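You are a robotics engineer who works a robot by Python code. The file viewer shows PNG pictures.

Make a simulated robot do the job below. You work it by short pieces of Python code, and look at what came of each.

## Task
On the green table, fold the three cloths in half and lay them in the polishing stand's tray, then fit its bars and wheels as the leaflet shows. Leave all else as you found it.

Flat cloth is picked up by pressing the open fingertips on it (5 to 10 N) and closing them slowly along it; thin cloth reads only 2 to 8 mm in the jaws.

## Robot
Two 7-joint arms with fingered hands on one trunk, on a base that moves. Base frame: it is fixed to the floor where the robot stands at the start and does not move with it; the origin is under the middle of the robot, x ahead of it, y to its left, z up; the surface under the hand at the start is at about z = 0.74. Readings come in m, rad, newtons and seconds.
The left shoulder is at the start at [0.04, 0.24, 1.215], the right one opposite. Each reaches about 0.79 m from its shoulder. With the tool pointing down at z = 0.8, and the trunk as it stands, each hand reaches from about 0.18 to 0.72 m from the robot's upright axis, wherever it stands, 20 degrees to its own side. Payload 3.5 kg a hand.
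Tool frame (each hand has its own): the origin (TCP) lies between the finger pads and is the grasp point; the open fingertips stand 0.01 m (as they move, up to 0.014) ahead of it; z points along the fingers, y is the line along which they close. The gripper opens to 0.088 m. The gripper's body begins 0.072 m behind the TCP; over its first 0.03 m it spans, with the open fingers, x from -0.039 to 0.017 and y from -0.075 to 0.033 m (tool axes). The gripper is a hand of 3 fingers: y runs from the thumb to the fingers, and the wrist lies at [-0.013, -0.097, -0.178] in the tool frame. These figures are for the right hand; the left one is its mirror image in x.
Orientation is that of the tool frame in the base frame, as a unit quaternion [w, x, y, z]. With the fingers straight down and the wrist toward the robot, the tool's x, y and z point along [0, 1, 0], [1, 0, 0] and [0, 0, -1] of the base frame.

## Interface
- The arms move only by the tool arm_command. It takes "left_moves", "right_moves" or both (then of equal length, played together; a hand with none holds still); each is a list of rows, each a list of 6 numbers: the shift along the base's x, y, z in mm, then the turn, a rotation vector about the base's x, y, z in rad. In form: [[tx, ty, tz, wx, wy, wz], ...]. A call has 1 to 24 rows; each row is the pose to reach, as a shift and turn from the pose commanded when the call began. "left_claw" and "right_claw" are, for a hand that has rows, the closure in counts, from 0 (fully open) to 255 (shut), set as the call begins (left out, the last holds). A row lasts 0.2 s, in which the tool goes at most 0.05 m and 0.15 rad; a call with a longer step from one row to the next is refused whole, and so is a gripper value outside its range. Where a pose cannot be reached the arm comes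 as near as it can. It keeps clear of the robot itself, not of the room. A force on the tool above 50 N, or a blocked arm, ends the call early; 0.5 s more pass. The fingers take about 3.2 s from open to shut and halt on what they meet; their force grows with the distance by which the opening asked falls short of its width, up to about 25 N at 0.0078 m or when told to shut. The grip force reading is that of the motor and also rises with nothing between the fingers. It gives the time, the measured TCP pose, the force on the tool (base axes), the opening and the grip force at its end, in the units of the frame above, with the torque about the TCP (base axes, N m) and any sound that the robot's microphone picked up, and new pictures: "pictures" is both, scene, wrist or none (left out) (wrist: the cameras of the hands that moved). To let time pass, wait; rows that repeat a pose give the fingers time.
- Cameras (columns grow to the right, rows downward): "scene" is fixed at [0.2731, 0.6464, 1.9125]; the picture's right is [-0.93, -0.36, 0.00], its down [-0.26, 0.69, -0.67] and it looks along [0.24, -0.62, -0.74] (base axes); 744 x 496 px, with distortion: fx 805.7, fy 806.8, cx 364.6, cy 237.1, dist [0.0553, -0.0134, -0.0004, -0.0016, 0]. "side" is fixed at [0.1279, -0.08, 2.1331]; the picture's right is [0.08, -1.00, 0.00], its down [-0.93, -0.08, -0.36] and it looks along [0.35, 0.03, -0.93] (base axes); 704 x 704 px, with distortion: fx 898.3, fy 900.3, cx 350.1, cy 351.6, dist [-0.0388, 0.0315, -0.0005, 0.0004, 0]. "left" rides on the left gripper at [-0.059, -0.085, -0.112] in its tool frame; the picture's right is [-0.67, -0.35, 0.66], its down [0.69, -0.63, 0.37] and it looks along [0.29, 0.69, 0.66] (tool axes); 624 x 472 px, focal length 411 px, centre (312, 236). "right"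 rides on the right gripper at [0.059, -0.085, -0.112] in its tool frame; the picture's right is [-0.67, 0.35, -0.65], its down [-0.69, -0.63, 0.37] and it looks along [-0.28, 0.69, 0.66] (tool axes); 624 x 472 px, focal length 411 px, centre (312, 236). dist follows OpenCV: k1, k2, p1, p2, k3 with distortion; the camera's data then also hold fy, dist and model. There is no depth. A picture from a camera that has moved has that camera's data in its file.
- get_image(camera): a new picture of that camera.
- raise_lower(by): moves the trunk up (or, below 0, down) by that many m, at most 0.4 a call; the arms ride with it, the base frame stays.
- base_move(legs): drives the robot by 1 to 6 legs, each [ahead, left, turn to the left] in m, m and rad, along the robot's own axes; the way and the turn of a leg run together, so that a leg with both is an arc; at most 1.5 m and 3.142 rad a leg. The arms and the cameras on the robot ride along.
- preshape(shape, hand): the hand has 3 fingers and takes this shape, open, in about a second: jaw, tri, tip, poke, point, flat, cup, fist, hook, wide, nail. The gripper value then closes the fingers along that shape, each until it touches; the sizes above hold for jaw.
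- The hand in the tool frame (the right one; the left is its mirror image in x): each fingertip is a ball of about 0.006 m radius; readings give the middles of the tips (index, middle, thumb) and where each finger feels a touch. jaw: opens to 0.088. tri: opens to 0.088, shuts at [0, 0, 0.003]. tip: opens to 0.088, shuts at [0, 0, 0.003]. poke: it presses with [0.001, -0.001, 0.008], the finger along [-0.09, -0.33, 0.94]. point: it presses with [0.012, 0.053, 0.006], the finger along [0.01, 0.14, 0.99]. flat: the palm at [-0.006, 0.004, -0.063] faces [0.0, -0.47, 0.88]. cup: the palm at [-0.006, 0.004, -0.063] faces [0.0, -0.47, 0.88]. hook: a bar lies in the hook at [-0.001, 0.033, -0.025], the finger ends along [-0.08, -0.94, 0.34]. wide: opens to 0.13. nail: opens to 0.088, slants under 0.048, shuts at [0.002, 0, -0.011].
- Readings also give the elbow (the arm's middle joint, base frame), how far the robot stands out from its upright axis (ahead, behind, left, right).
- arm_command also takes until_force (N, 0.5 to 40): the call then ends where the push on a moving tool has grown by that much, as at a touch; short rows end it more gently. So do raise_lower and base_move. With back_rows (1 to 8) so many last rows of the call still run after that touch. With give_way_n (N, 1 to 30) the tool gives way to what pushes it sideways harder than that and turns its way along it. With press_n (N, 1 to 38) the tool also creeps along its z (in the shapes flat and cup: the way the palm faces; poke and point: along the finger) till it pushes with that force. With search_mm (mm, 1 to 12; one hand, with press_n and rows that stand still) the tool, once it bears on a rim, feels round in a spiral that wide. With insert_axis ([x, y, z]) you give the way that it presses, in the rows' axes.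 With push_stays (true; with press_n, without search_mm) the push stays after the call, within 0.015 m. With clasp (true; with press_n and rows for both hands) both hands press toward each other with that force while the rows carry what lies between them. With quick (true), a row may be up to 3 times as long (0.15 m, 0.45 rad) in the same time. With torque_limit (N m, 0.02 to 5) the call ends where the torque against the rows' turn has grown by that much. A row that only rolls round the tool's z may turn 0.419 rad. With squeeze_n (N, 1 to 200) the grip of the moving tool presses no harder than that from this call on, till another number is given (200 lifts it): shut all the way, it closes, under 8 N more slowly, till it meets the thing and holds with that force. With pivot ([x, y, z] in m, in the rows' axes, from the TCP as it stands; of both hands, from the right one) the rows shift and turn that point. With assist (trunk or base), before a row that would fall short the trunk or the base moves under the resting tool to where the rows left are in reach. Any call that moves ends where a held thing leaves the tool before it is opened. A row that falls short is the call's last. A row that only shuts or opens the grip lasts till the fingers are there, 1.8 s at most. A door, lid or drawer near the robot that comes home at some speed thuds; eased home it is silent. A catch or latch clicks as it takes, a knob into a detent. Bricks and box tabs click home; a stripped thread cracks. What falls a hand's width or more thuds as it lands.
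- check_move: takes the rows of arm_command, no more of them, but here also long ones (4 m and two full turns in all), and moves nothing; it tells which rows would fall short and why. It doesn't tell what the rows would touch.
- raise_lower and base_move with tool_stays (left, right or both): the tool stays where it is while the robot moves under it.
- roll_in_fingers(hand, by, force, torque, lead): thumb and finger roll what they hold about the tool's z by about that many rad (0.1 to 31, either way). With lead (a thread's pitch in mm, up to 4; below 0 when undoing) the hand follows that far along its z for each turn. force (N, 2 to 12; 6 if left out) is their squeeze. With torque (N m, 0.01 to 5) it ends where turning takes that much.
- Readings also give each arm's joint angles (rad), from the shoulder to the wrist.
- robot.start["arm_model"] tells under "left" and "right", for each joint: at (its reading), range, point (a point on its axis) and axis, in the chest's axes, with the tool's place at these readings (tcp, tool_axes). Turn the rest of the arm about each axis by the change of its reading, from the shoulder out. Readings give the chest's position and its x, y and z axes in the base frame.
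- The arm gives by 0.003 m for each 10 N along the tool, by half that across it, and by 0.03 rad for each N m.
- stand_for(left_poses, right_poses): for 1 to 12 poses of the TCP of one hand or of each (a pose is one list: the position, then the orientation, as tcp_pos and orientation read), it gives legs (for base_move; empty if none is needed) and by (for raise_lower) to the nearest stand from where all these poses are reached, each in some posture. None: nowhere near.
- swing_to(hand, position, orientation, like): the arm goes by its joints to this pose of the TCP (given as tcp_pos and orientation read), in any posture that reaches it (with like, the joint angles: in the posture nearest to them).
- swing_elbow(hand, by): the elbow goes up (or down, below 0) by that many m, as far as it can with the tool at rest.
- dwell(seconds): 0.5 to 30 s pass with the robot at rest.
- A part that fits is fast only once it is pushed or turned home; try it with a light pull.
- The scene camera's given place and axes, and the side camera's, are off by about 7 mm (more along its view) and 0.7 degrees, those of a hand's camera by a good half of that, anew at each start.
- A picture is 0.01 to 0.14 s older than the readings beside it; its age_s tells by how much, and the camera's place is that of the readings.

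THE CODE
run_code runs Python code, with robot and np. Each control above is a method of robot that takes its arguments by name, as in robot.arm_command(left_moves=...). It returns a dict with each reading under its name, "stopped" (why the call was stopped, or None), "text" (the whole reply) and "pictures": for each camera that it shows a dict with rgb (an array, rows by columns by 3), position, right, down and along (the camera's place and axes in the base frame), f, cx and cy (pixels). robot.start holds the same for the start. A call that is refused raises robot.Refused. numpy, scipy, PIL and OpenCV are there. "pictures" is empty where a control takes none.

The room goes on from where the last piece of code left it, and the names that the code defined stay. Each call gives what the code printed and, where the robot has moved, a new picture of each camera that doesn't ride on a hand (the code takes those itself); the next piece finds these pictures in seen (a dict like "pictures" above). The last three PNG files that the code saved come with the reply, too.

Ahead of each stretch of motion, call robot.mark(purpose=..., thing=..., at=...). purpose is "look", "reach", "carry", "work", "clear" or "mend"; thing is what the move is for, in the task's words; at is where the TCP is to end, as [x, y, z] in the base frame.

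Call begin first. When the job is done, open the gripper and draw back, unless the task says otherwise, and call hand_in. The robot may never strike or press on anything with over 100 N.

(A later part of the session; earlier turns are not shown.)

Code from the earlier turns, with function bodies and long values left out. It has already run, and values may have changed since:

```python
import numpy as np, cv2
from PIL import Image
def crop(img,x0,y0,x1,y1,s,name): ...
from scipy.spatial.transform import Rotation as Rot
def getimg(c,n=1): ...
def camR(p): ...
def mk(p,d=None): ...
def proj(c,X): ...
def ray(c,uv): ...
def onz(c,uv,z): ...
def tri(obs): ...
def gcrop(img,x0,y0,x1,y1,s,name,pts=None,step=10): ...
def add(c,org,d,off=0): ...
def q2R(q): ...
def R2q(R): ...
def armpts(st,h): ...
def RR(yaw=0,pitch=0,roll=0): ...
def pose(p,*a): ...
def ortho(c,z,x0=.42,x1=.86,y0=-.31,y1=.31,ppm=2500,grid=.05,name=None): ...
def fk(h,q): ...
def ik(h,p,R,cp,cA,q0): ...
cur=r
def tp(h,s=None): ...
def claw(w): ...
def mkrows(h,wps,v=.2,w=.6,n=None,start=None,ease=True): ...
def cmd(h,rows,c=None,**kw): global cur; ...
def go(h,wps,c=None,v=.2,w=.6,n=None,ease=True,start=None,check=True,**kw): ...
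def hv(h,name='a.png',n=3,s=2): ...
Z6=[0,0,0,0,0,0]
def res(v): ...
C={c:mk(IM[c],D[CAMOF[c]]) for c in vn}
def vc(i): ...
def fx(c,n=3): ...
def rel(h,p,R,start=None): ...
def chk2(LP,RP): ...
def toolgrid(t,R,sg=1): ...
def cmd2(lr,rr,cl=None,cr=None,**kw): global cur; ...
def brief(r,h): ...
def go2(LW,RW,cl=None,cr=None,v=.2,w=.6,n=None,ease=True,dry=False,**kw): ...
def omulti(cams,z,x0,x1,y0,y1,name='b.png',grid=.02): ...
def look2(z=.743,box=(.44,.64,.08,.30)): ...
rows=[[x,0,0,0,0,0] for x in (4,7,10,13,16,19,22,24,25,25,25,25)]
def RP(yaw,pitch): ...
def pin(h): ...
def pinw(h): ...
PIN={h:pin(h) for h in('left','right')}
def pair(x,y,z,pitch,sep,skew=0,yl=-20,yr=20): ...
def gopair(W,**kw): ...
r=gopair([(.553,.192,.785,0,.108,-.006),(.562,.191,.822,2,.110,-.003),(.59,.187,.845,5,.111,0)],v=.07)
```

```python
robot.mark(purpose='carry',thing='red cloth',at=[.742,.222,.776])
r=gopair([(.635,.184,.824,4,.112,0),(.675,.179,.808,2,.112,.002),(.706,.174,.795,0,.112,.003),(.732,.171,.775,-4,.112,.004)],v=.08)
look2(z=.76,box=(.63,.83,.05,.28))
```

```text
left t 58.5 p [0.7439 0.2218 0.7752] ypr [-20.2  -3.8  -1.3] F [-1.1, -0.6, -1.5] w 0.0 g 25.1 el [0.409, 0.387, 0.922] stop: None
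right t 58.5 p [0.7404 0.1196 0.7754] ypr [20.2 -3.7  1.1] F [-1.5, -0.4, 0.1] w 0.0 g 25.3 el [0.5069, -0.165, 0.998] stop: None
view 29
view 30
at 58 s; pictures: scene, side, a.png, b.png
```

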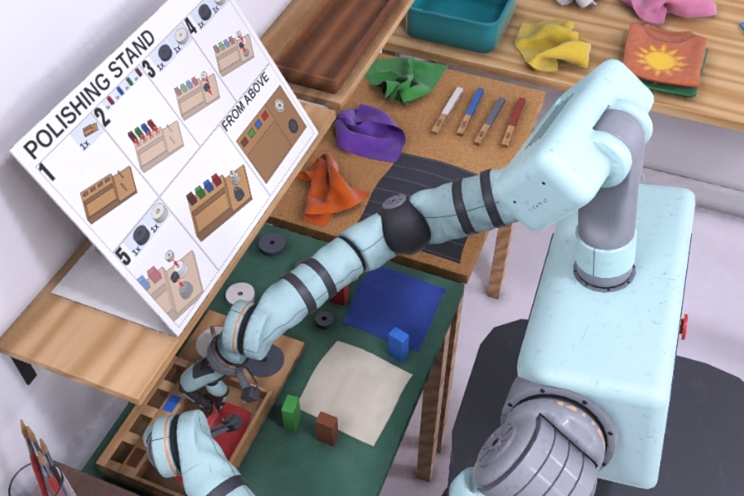

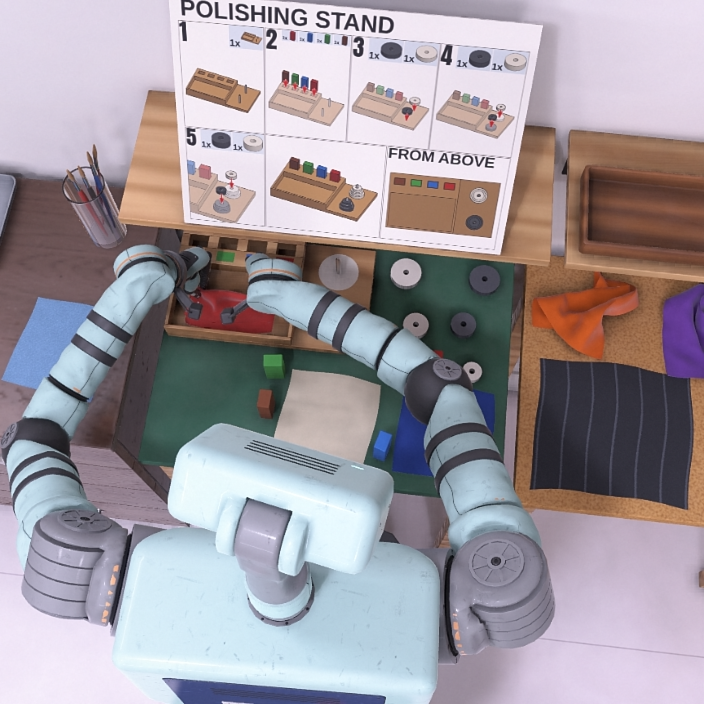

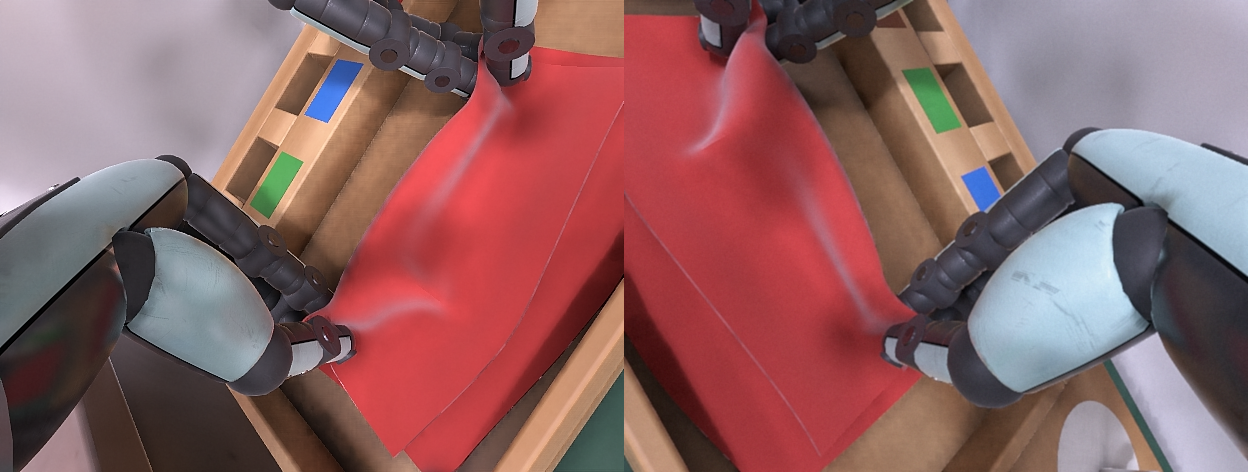

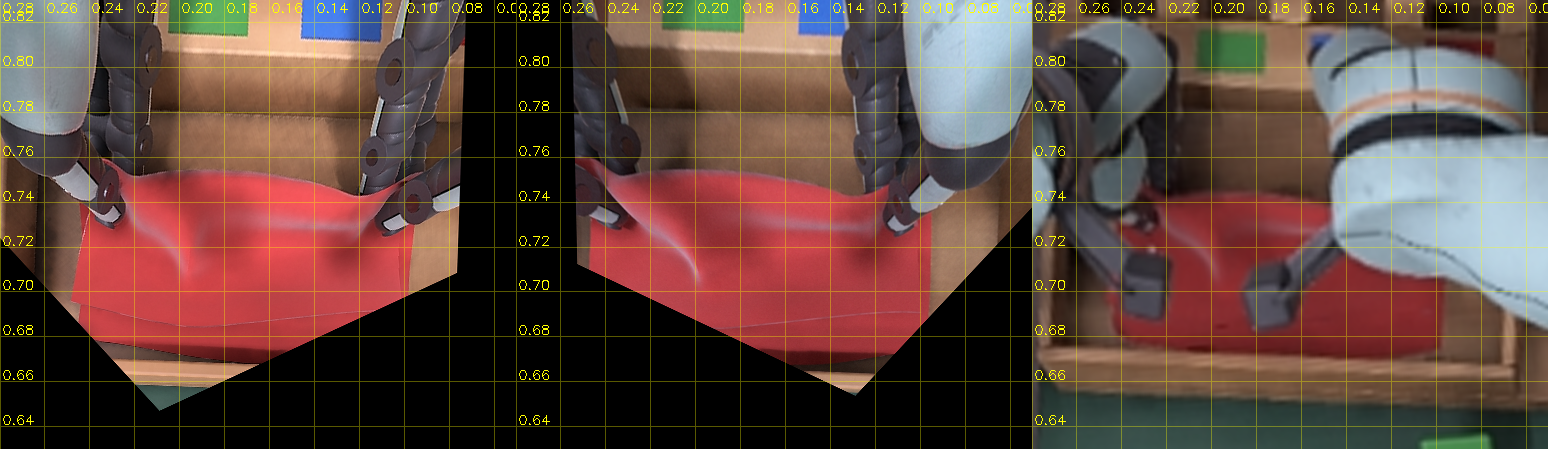

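```python
r=gopair([(.742,.169,.772,-5,.112,.002)],n=3)
robot.mark(purpose='clear',thing='red cloth',at=[.745,.22,.785])
rows=[[-1,0,1,0,0,0],[-3,0,2,0,0,0],[-5,0,4,0,0,0],[-7,0,7,0,0,0],[-8,0,10,0,0,0],[-8,0,13,0,0,0]]
r=cmd2(rows,rows,cl=claw(.030),cr=claw(.030))
print(r['left_fingertips'],r['right_fingertips'])
look2(z=.76,box=(.63,.83,.05,.28))
```

```text
left t 59.7 p [0.7535 0.2209 0.7718] ypr [-20.2  -4.7  -2. ] F [1.2, 0.2, -1.7] w 0.0 g 25.3 el [0.418, 0.38, 0.925] stop: None
right t 59.7 p [0.7505 0.1179 0.7725] ypr [19.8 -4.6  1.5] F [-1.9, 0.7, -0.9] w 0.0 g 25.0 el [0.506, -0.156, 1.003] stop: None
left t 61.4 p [0.7458 0.2208 0.7843] ypr [-20.1  -5.   -1.7] F [1.1, 0.9, -1.0] w 0.0316 g 0.0 el [0.416, 0.386, 0.927] stop: None
right t 61.4 p [0.7426 0.1174 0.7852] ypr [19.8 -5.1  1.5] F [-0.5, -0.9, -3.4] w 0.0322 g 0.1 el [0.509, -0.164, 1.003] stop: None
[[-0.0055, 0.0209, 0.0045], [0.0087, 0.0244, 0.0036], [-0.0001, -0.0216, 0.0014]] [[0.0049, 0.0207, 0.0032], [-0.0085, 0.0236, 0.0033], [-0.0002, -0.0221, 0.0019]]
view 31
view 32
at 61 s; pictures: scene, side, a.png, b.png
```

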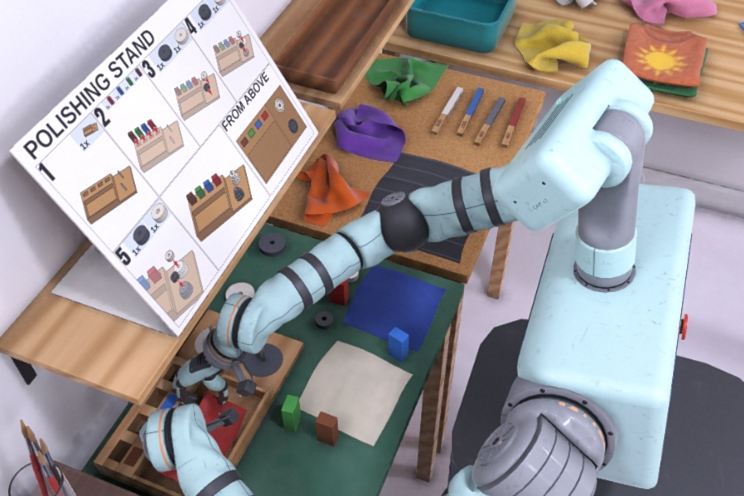

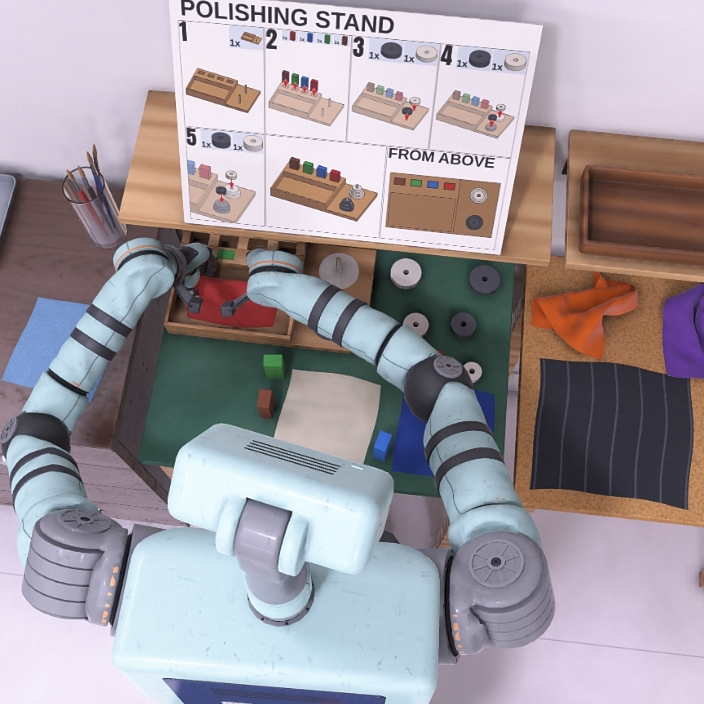

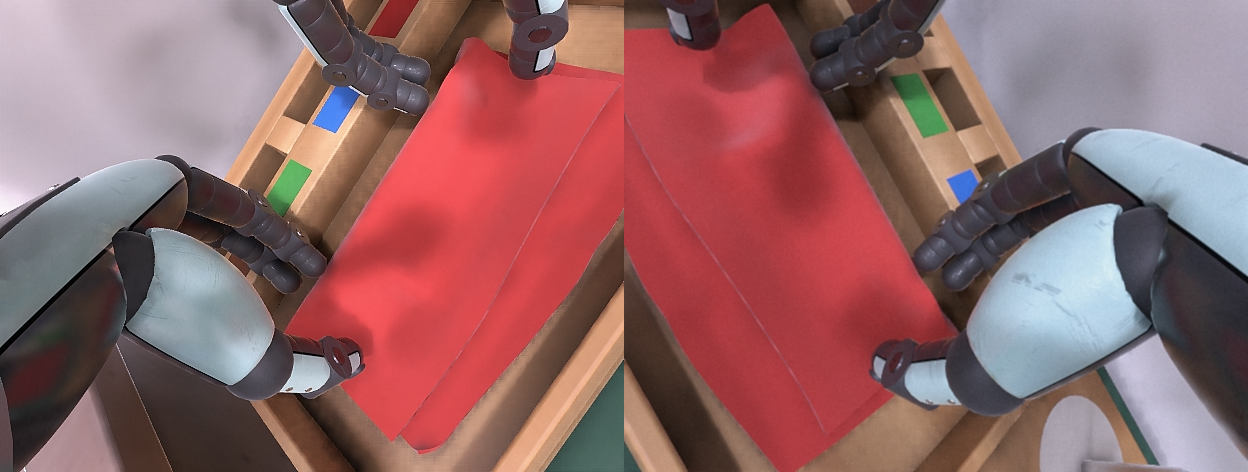

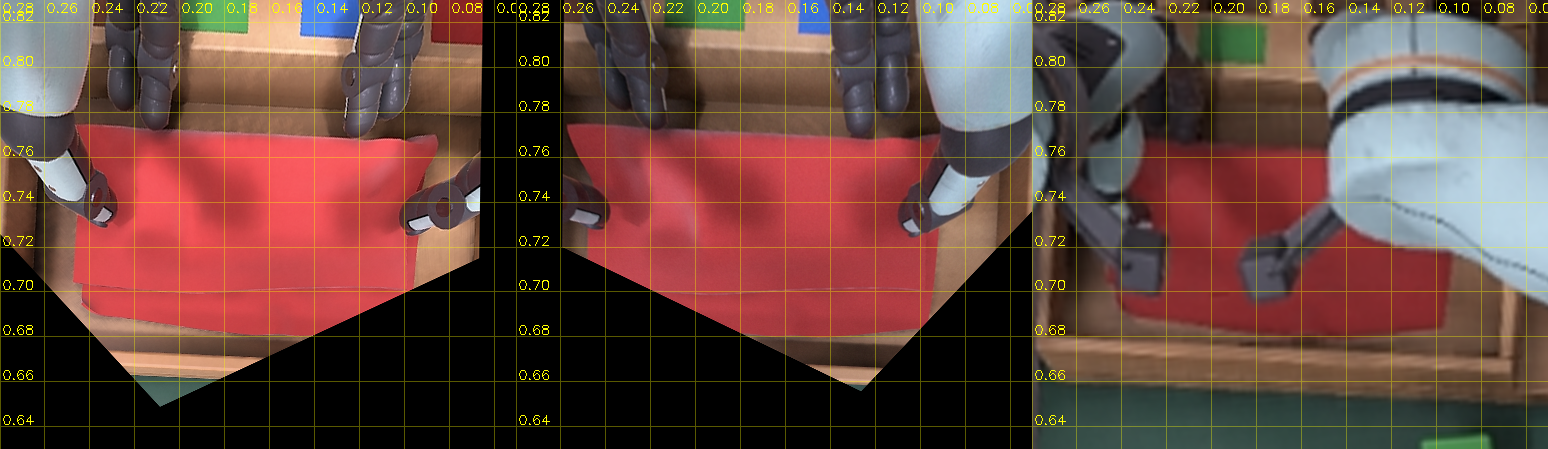

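```python
robot.mark(purpose='work',thing='red cloth',at=[.718,.219,.772])
r=go2([((.737,.219,.783),RP(-20,3)),((.734,.219,.7722),RP(-20,8)),((.728,.219,.7718),RP(-20,8)),((.720,.219,.7718),RP(-20,8))],
      [((.736,.120,.783),RP(20,3)),((.733,.120,.7722),RP(20,8)),((.726,.120,.7718),RP(20,8)),((.716,.120,.7718),RP(20,8))],v=.035,w=.4)
look2(z=.76,box=(.63,.83,.05,.28))
```

```text
left t 63.3 p [0.7194 0.219  0.7727] ypr [-20.1   7.5   2.6] F [0.7, -1.7, -3.1] w 0.0304 g 0.1 el [0.358, 0.402, 0.895] stop: None
right t 63.3 p [0.7162 0.12   0.7719] ypr [20.1  7.8 -2.5] F [1.3, 0.7, -0.2] w 0.0307 g 0.2 el [0.499, -0.193, 0.972] stop: None
view 33
view 34
at 63 s; pictures: scene, side, a.png, b.png
```

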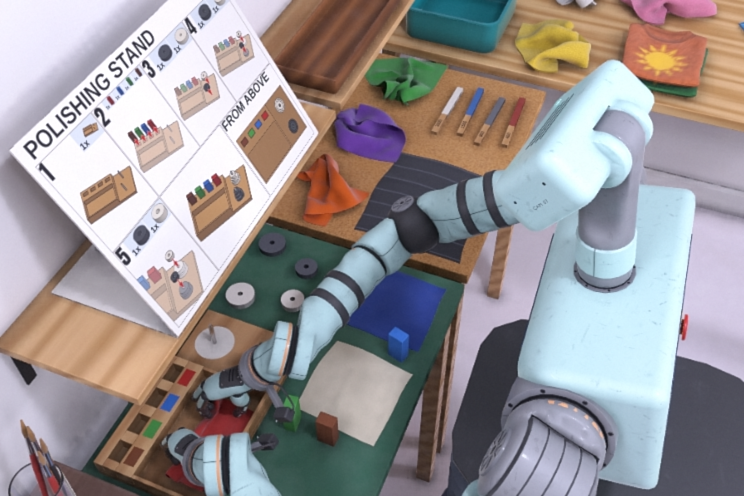

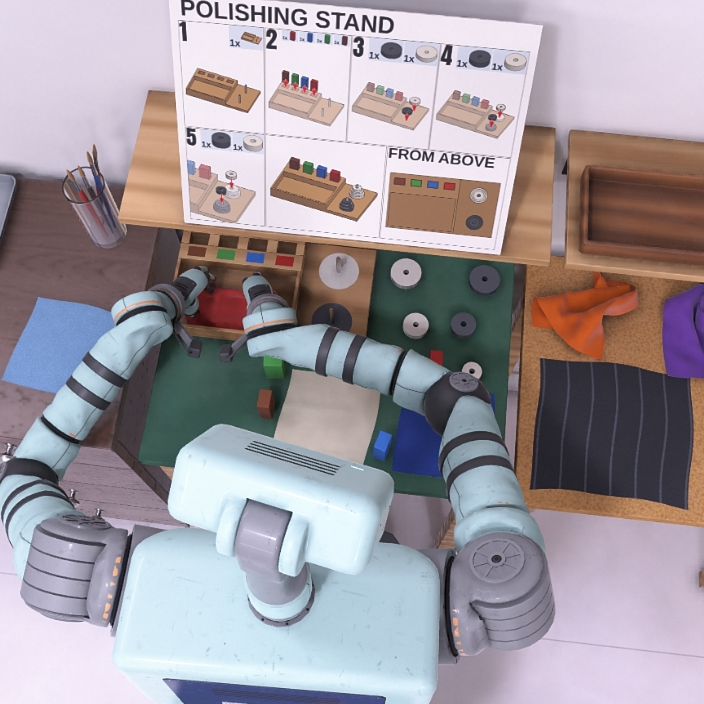

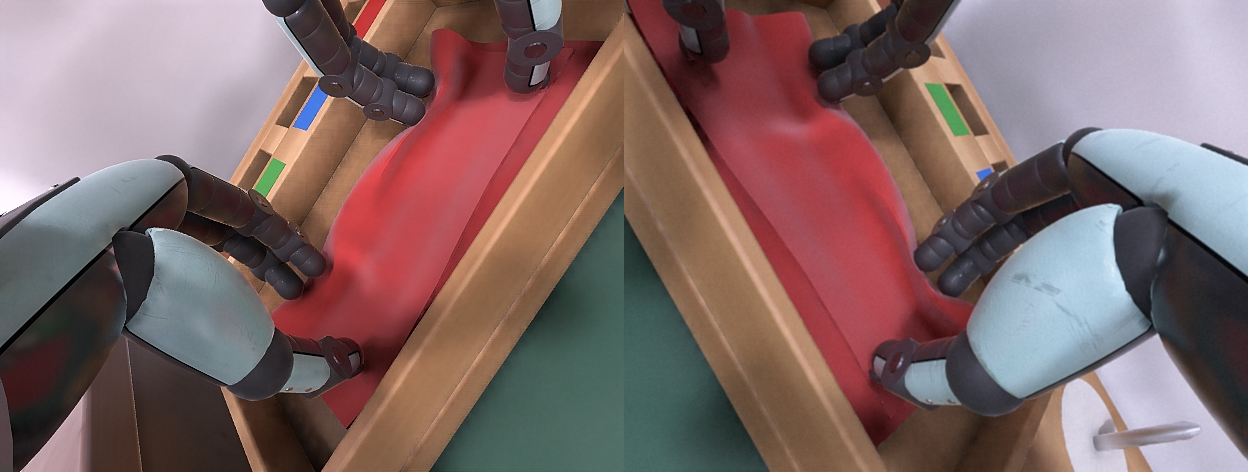

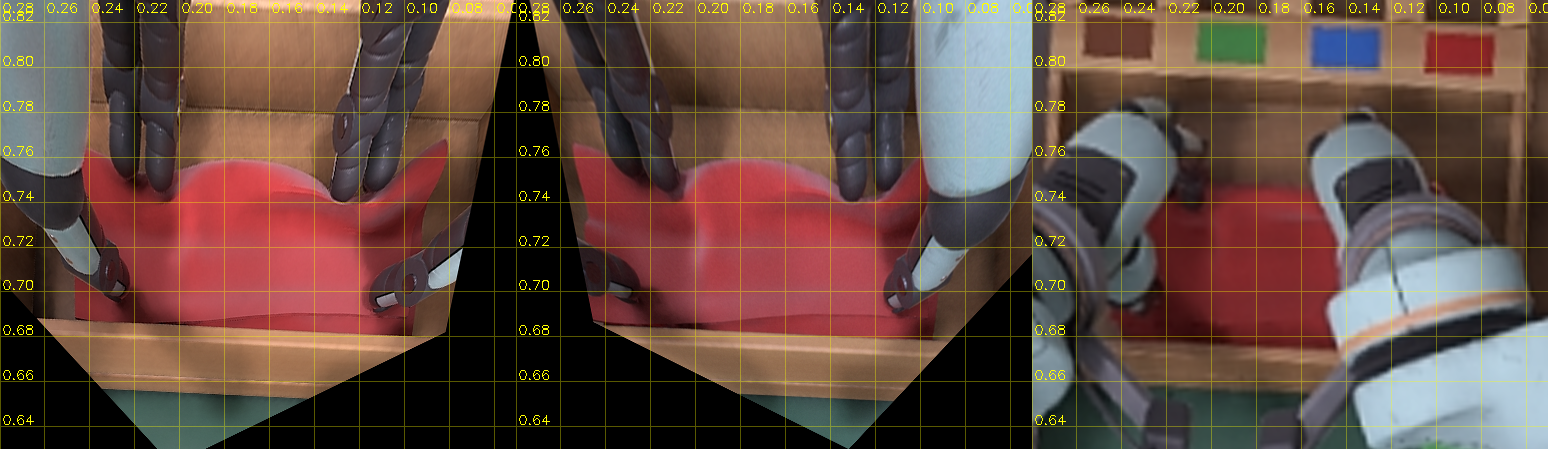

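```python
robot.mark(purpose='clear',thing='red cloth',at=[.70,.20,.85])
r=go2([((.724,.219,.795),RP(-20,6)),((.712,.212,.845),RP(-20,3))],[((.721,.120,.795),RP(20,6)),((.709,.112,.845),RP(20,3))],v=.1,cl=claw(.05),cr=claw(.05))
look2(z=.76,box=(.63,.83,.05,.28))
```

```text
left t 64.7 p [0.7119 0.2117 0.8449] ypr [-19.9   3.1   1.3] F [0.8, -0.6, -2.9] w 0.0484 g 0.1 el [0.39, 0.412, 0.926] stop: None
right t 64.7 p [0.7081 0.1119 0.8452] ypr [20.   2.9 -0.9] F [1.2, 1.0, -1.0] w 0.0487 g 0.0 el [0.517, -0.206, 1.003] stop: None
view 35
view 36
at 65 s; pictures: scene, side, a.png, b.png
```

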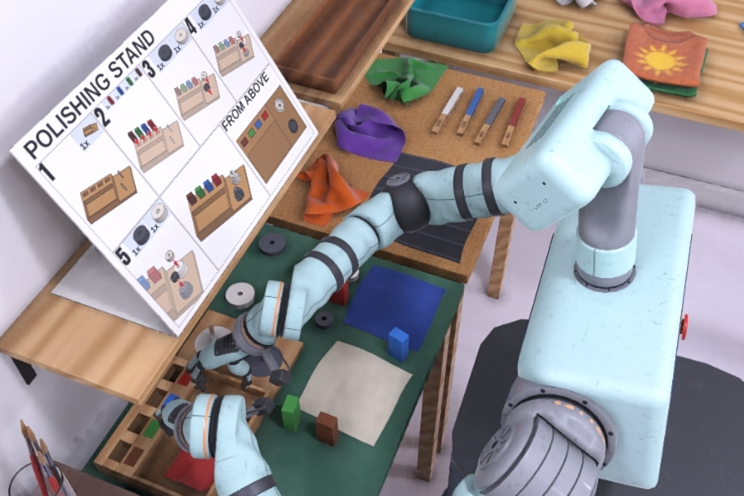

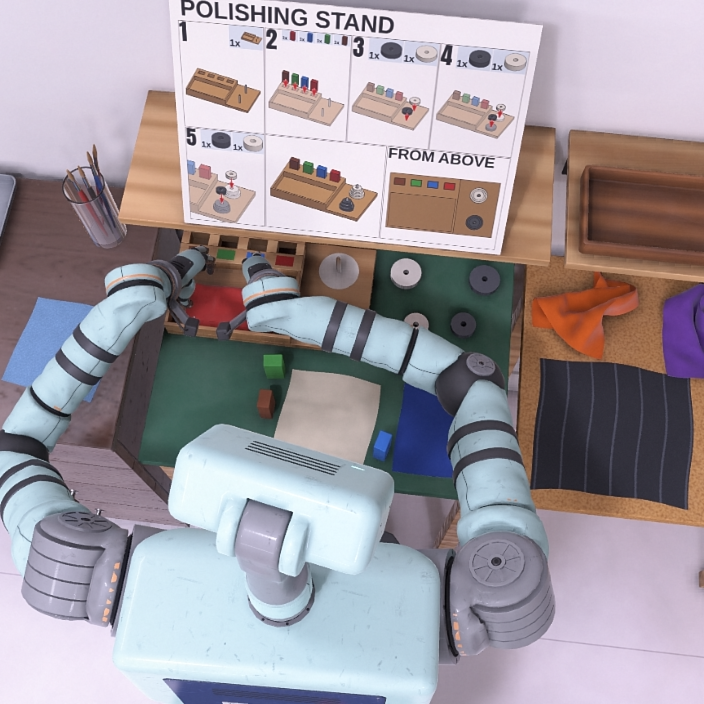

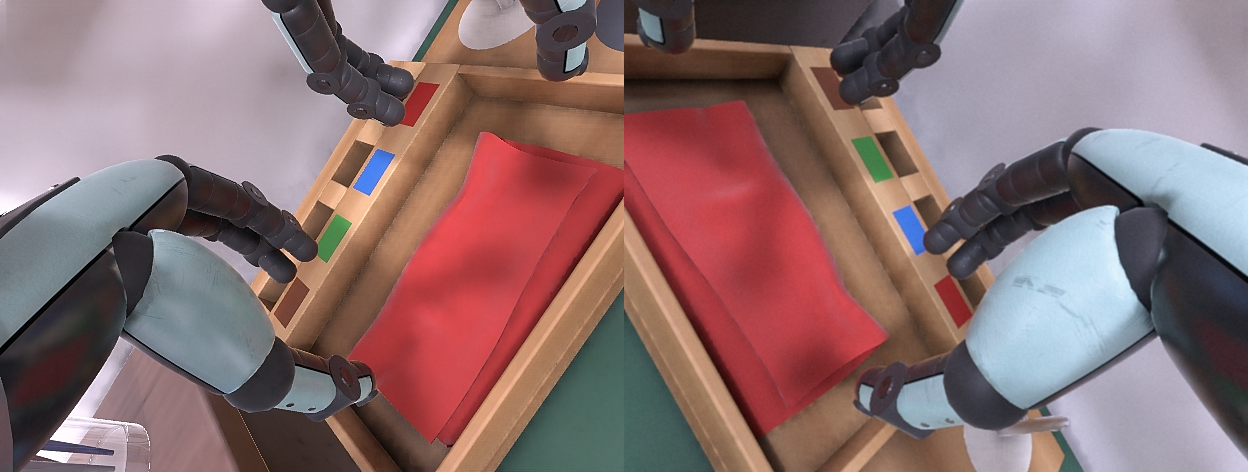

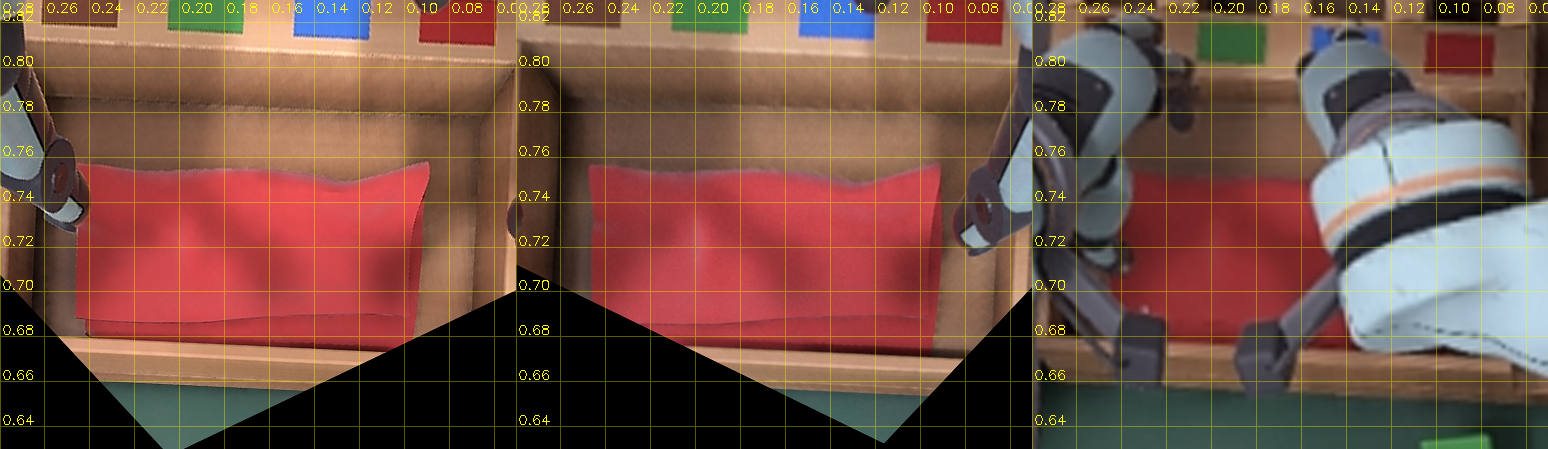

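```python
robot.mark(purpose='reach',thing='cream cloth',at=[.5465,.043,.765])
r=go2([((.63,.11,.858),RR(-24,1)),((.556,.047,.835),RR(-27.5,.3)),((.5465,.043,.765),RR(-27.5,.3))],[((.625,.01,.858),RR(16,1)),((.548,-.052,.835),RR(12.5,.3)),((.537,-.056,.765),RR(12.5,.3))],v=.17,cl=claw(.055),cr=claw(.055))
look2(box=(.44,.64,-.11,.11))
_=ortho(C['side'],.743,x0=.44,x1=.64,y0=-.29,y1=.11,ppm=3800,grid=.02,name='c.png')
```

```text
left t 68.2 p [0.5466 0.0428 0.7649] ypr [-27.7   0.   -0.4] F [0.6, 0.3, -0.7] w 0.0534 g 0.0 el [0.351, 0.351, 0.863] stop: None
right t 68.2 p [ 0.5375 -0.0559  0.7656] ypr [12.6  0.   0.2] F [0.7, -0.8, 0.7] w 0.0534 g 0.0 el [0.43, -0.377, 0.933] stop: None
view 37
view 38
at 68 s; pictures: scene, side, a.png, b.png, c.png
```

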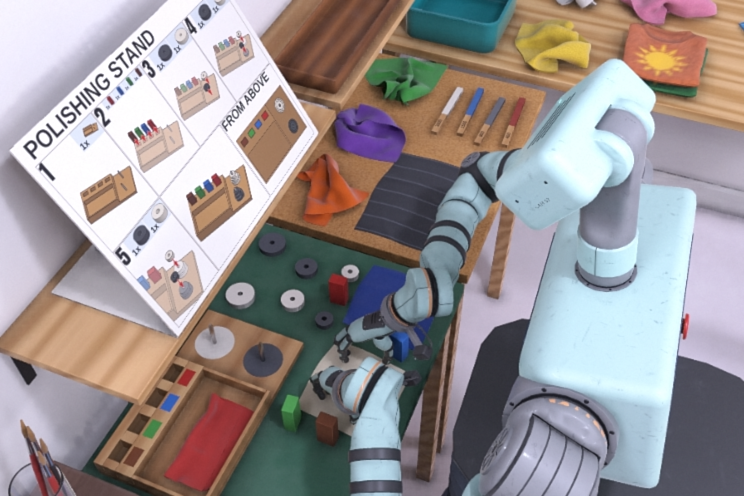

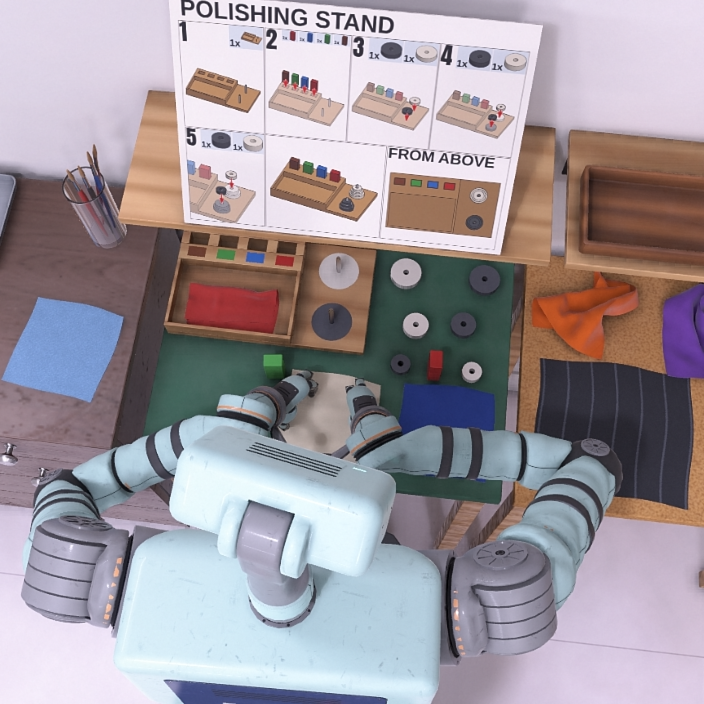

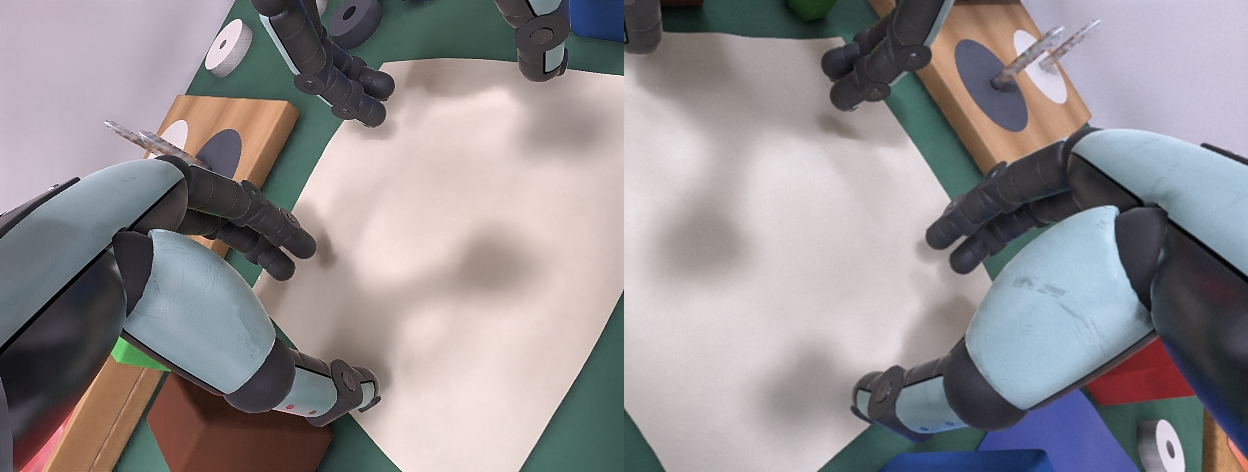

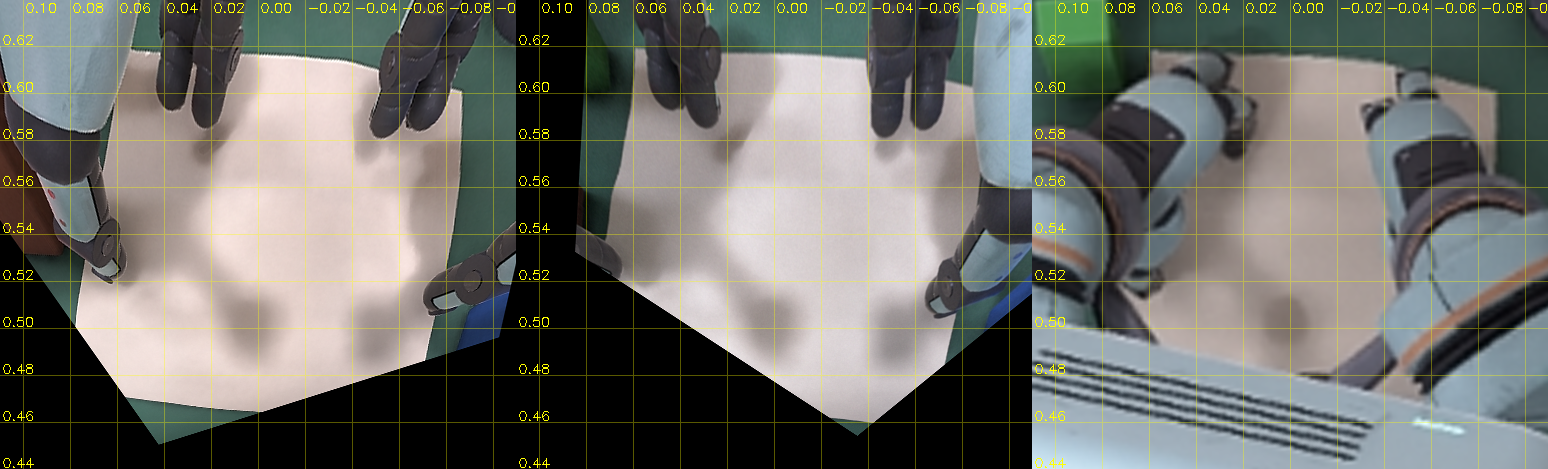

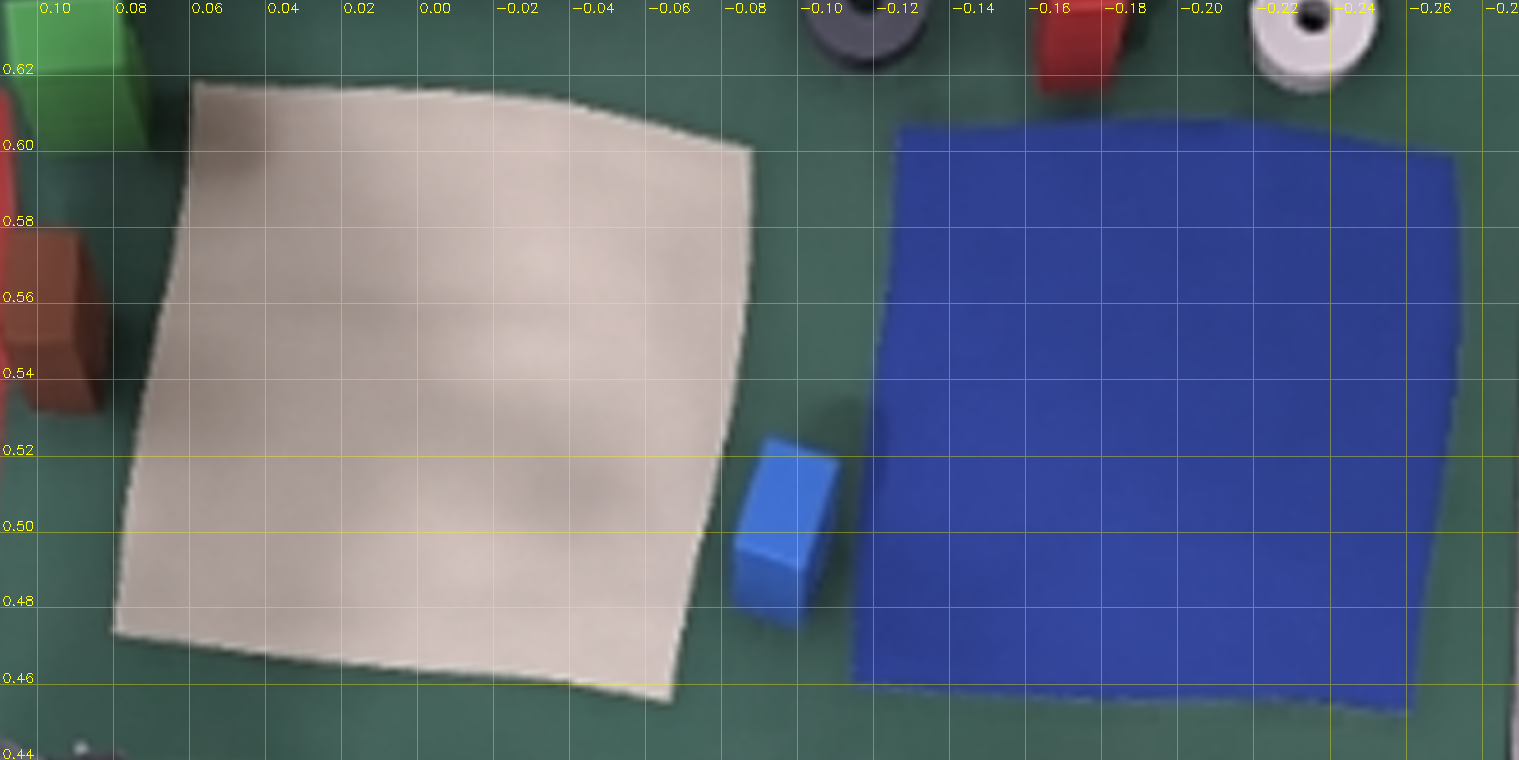

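```python
robot.mark(purpose='work',thing='cream cloth',at=[.579,.04,.750])
zl=cur['left_tcp_pos'][2]; zr=cur['right_tcp_pos'][2]
def dn(z,dx): return [[dx*a,0,(0.7525-z)*1000*a,0,0,0] for a in(.4,.8,1)]
r=cmd2(dn(zl,0),dn(zr,-2.5))
r=cmd2([Z6]*3,[Z6]*3,press_n=5)
rows=[[x,-x*.13,0,0,0,0] for x in (4,8,11.5,15,18.5,22,25,28,30.5,32,33)]
r=cmd2(rows,rows,cl=255,cr=255,press_n=5)
print(r['left_fingertips'],r['right_fingertips'])
look2(box=(.44,.64,-.11,.11))
```

```text
left t 69.3 p [0.5463 0.0422 0.7526] ypr [-27.7  -0.   -0.3] F [-0.4, -1.7, -0.6] w 0.0534 g 0.0 el [0.347, 0.352, 0.862] stop: None
right t 69.3 p [ 0.5351 -0.0561  0.7525] ypr [12.6  0.   0.2] F [0.3, 0.2, 1.2] w 0.0534 g 0.0 el [0.425, -0.377, 0.928] stop: None
left t 70.3 p [0.5468 0.0424 0.7498] ypr [-27.6   0.3  -0.3] F [0.5, 0.8, 6.6] w 0.0536 g 0.1 el [0.346, 0.353, 0.862] stop: None
    left_mean force : [0.59, -0.28, 2.32]
right t 70.3 p [ 0.5348 -0.0555  0.7504] ypr [12.6  0.2  0.1] F [0.0, 1.6, 3.3] w 0.0534 g 0.0 el [0.424, -0.377, 0.927] stop: None
    right_mean force : [-0.11, 0.81, 1.29]
left t 73.0 p [0.5797 0.0366 0.7499] ypr [-27.7   0.2  -0.5] F [2.0, -4.1, 4.5] w 0.0151 g 9.0 el [0.368, 0.344, 0.869] stop: None
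right t 73.0 p [ 0.5688 -0.0598  0.7507] ypr [12.7  0.2 -0. ] F [2.2, 4.5, 6.2] w 0.0104 g 17.7 el [0.436, -0.378, 0.94] stop: None
[[-0.0051, 0.0004, 0.0027], [0.0095, 0.0001, 0.0029], [0.0003, -0.0327, 0.0022]] [[0.0054, -0.0029, 0.0011], [-0.0084, 0.003, 0.004], [-0.0001, -0.0272, 0.0029]]
view 39
view 40
at 74 s; pictures: scene, side, a.png, b.png
```

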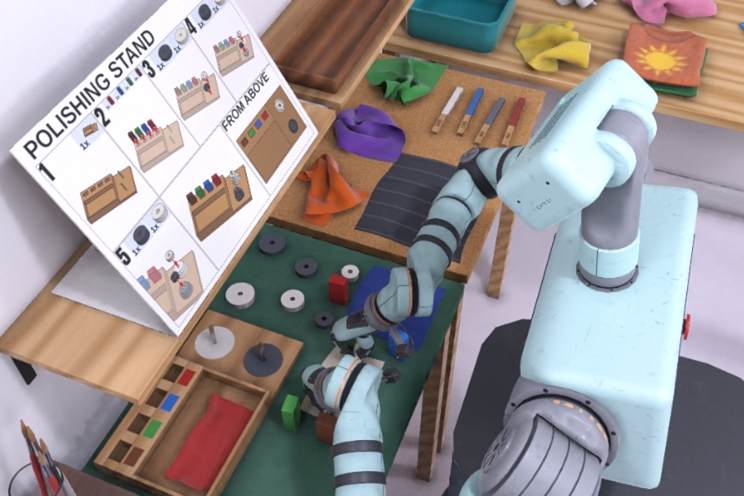

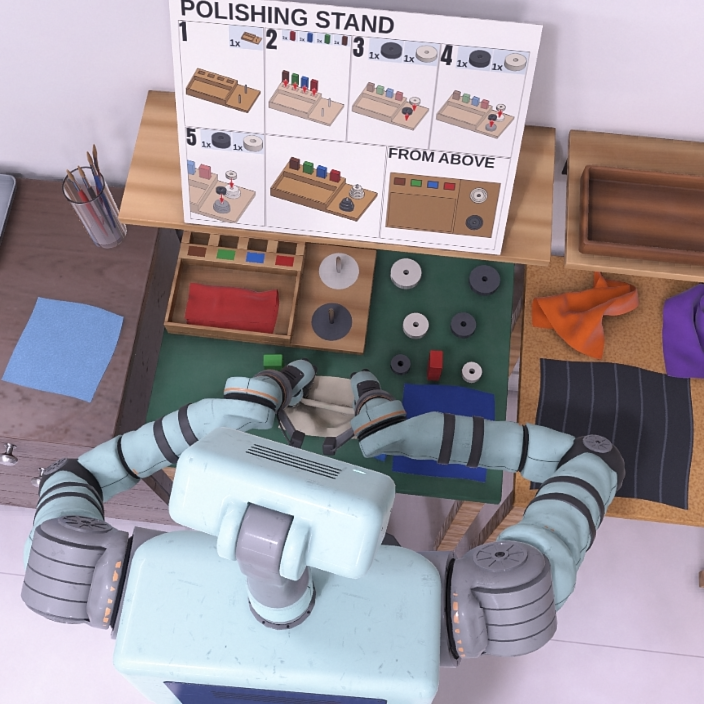

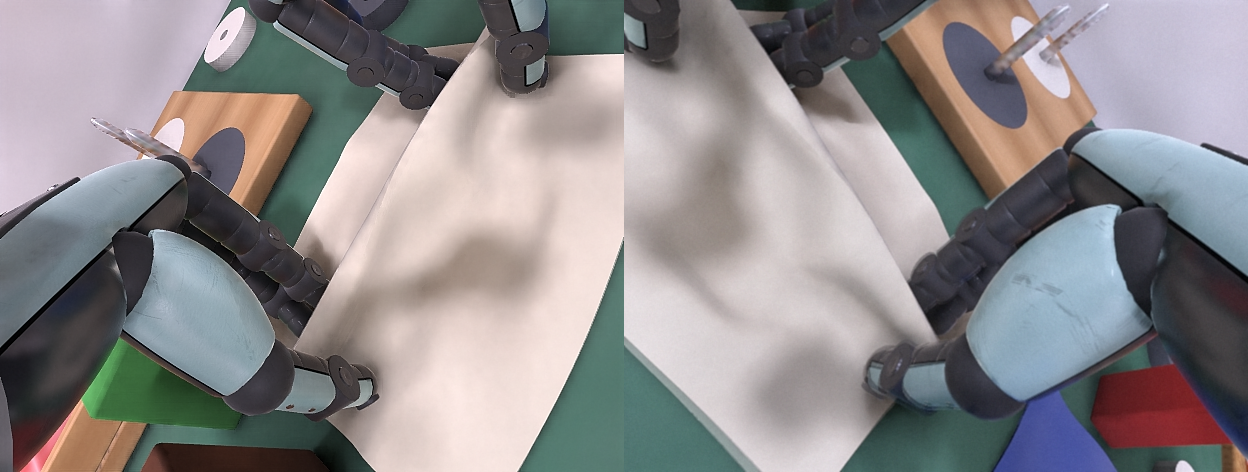

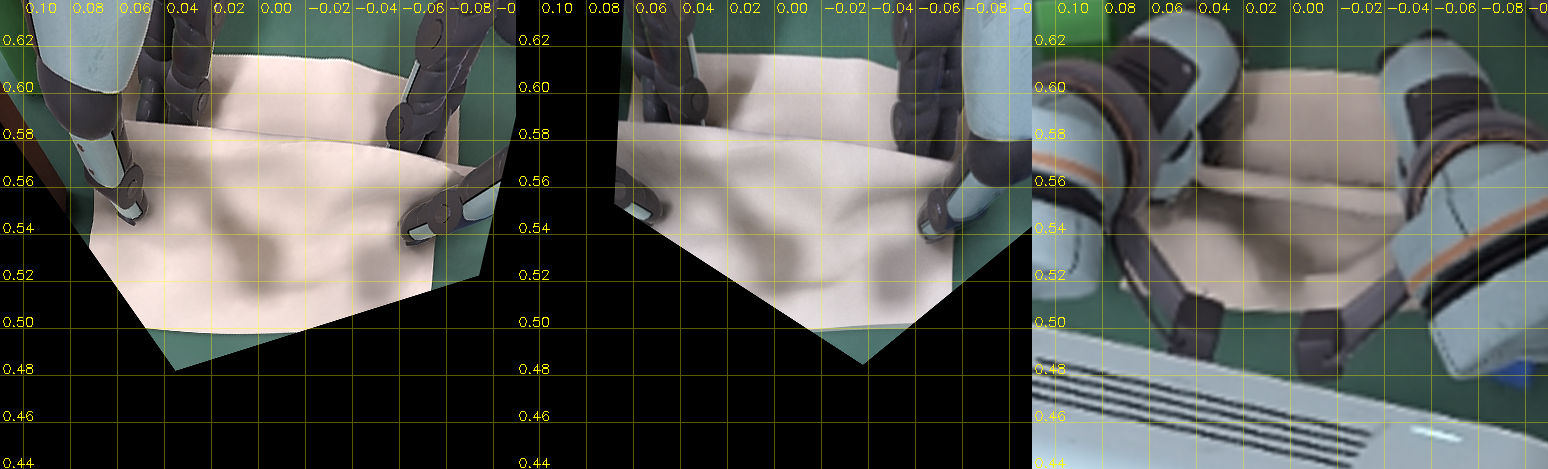

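```python
rows=[[0,0,1.2,0,0,0],[0,0,2,0,0,0],[0,0,2,0,0,0]]
r=cmd2(rows,rows,cl=255,cr=255)
print(r['left_fingertips'],r['right_fingertips'],pinw('left'),pinw('right'))
look2(box=(.44,.64,-.11,.11))
a=ortho(C['side'],.757,x0=.63,x1=.85,y0=-.08,y1=.28,ppm=4000,grid=0); b=ortho(fx('side',4),.757,x0=.63,x1=.85,y0=-.08,y1=.28,ppm=4000,grid=0)
Image.fromarray(np.dstack([a[...,1],b[...,1],b[...,1]])).save('c.png')
```

```text
left t 75.2 p [0.5796 0.0385 0.7493] ypr [-27.7   0.   -0.4] F [-1.5, 0.1, -1.6] w 0.0 g 24.5 el [0.367, 0.344, 0.869] stop: None
right t 75.2 p [ 0.5684 -0.0604  0.7504] ypr [12.7 -0.  -0.2] F [-1.7, 0.0, 0.3] w 0.0 g 24.5 el [0.435, -0.378, 0.94] stop: None
[[-0.005, -0.0039, 0.0015], [0.009, -0.0073, -0.0003], [-0.0014, -0.016, 0.0023]] [[0.0055, -0.0041, 0.0013], [-0.0089, -0.0055, 0.0011], [-0.0002, -0.0141, 0.0019]] [0.5702 0.0438 0.7478] [ 0.5594 -0.0634  0.7489]
view 41
view 42
at 75 s; pictures: scene, side, a.png, b.png, c.png
```

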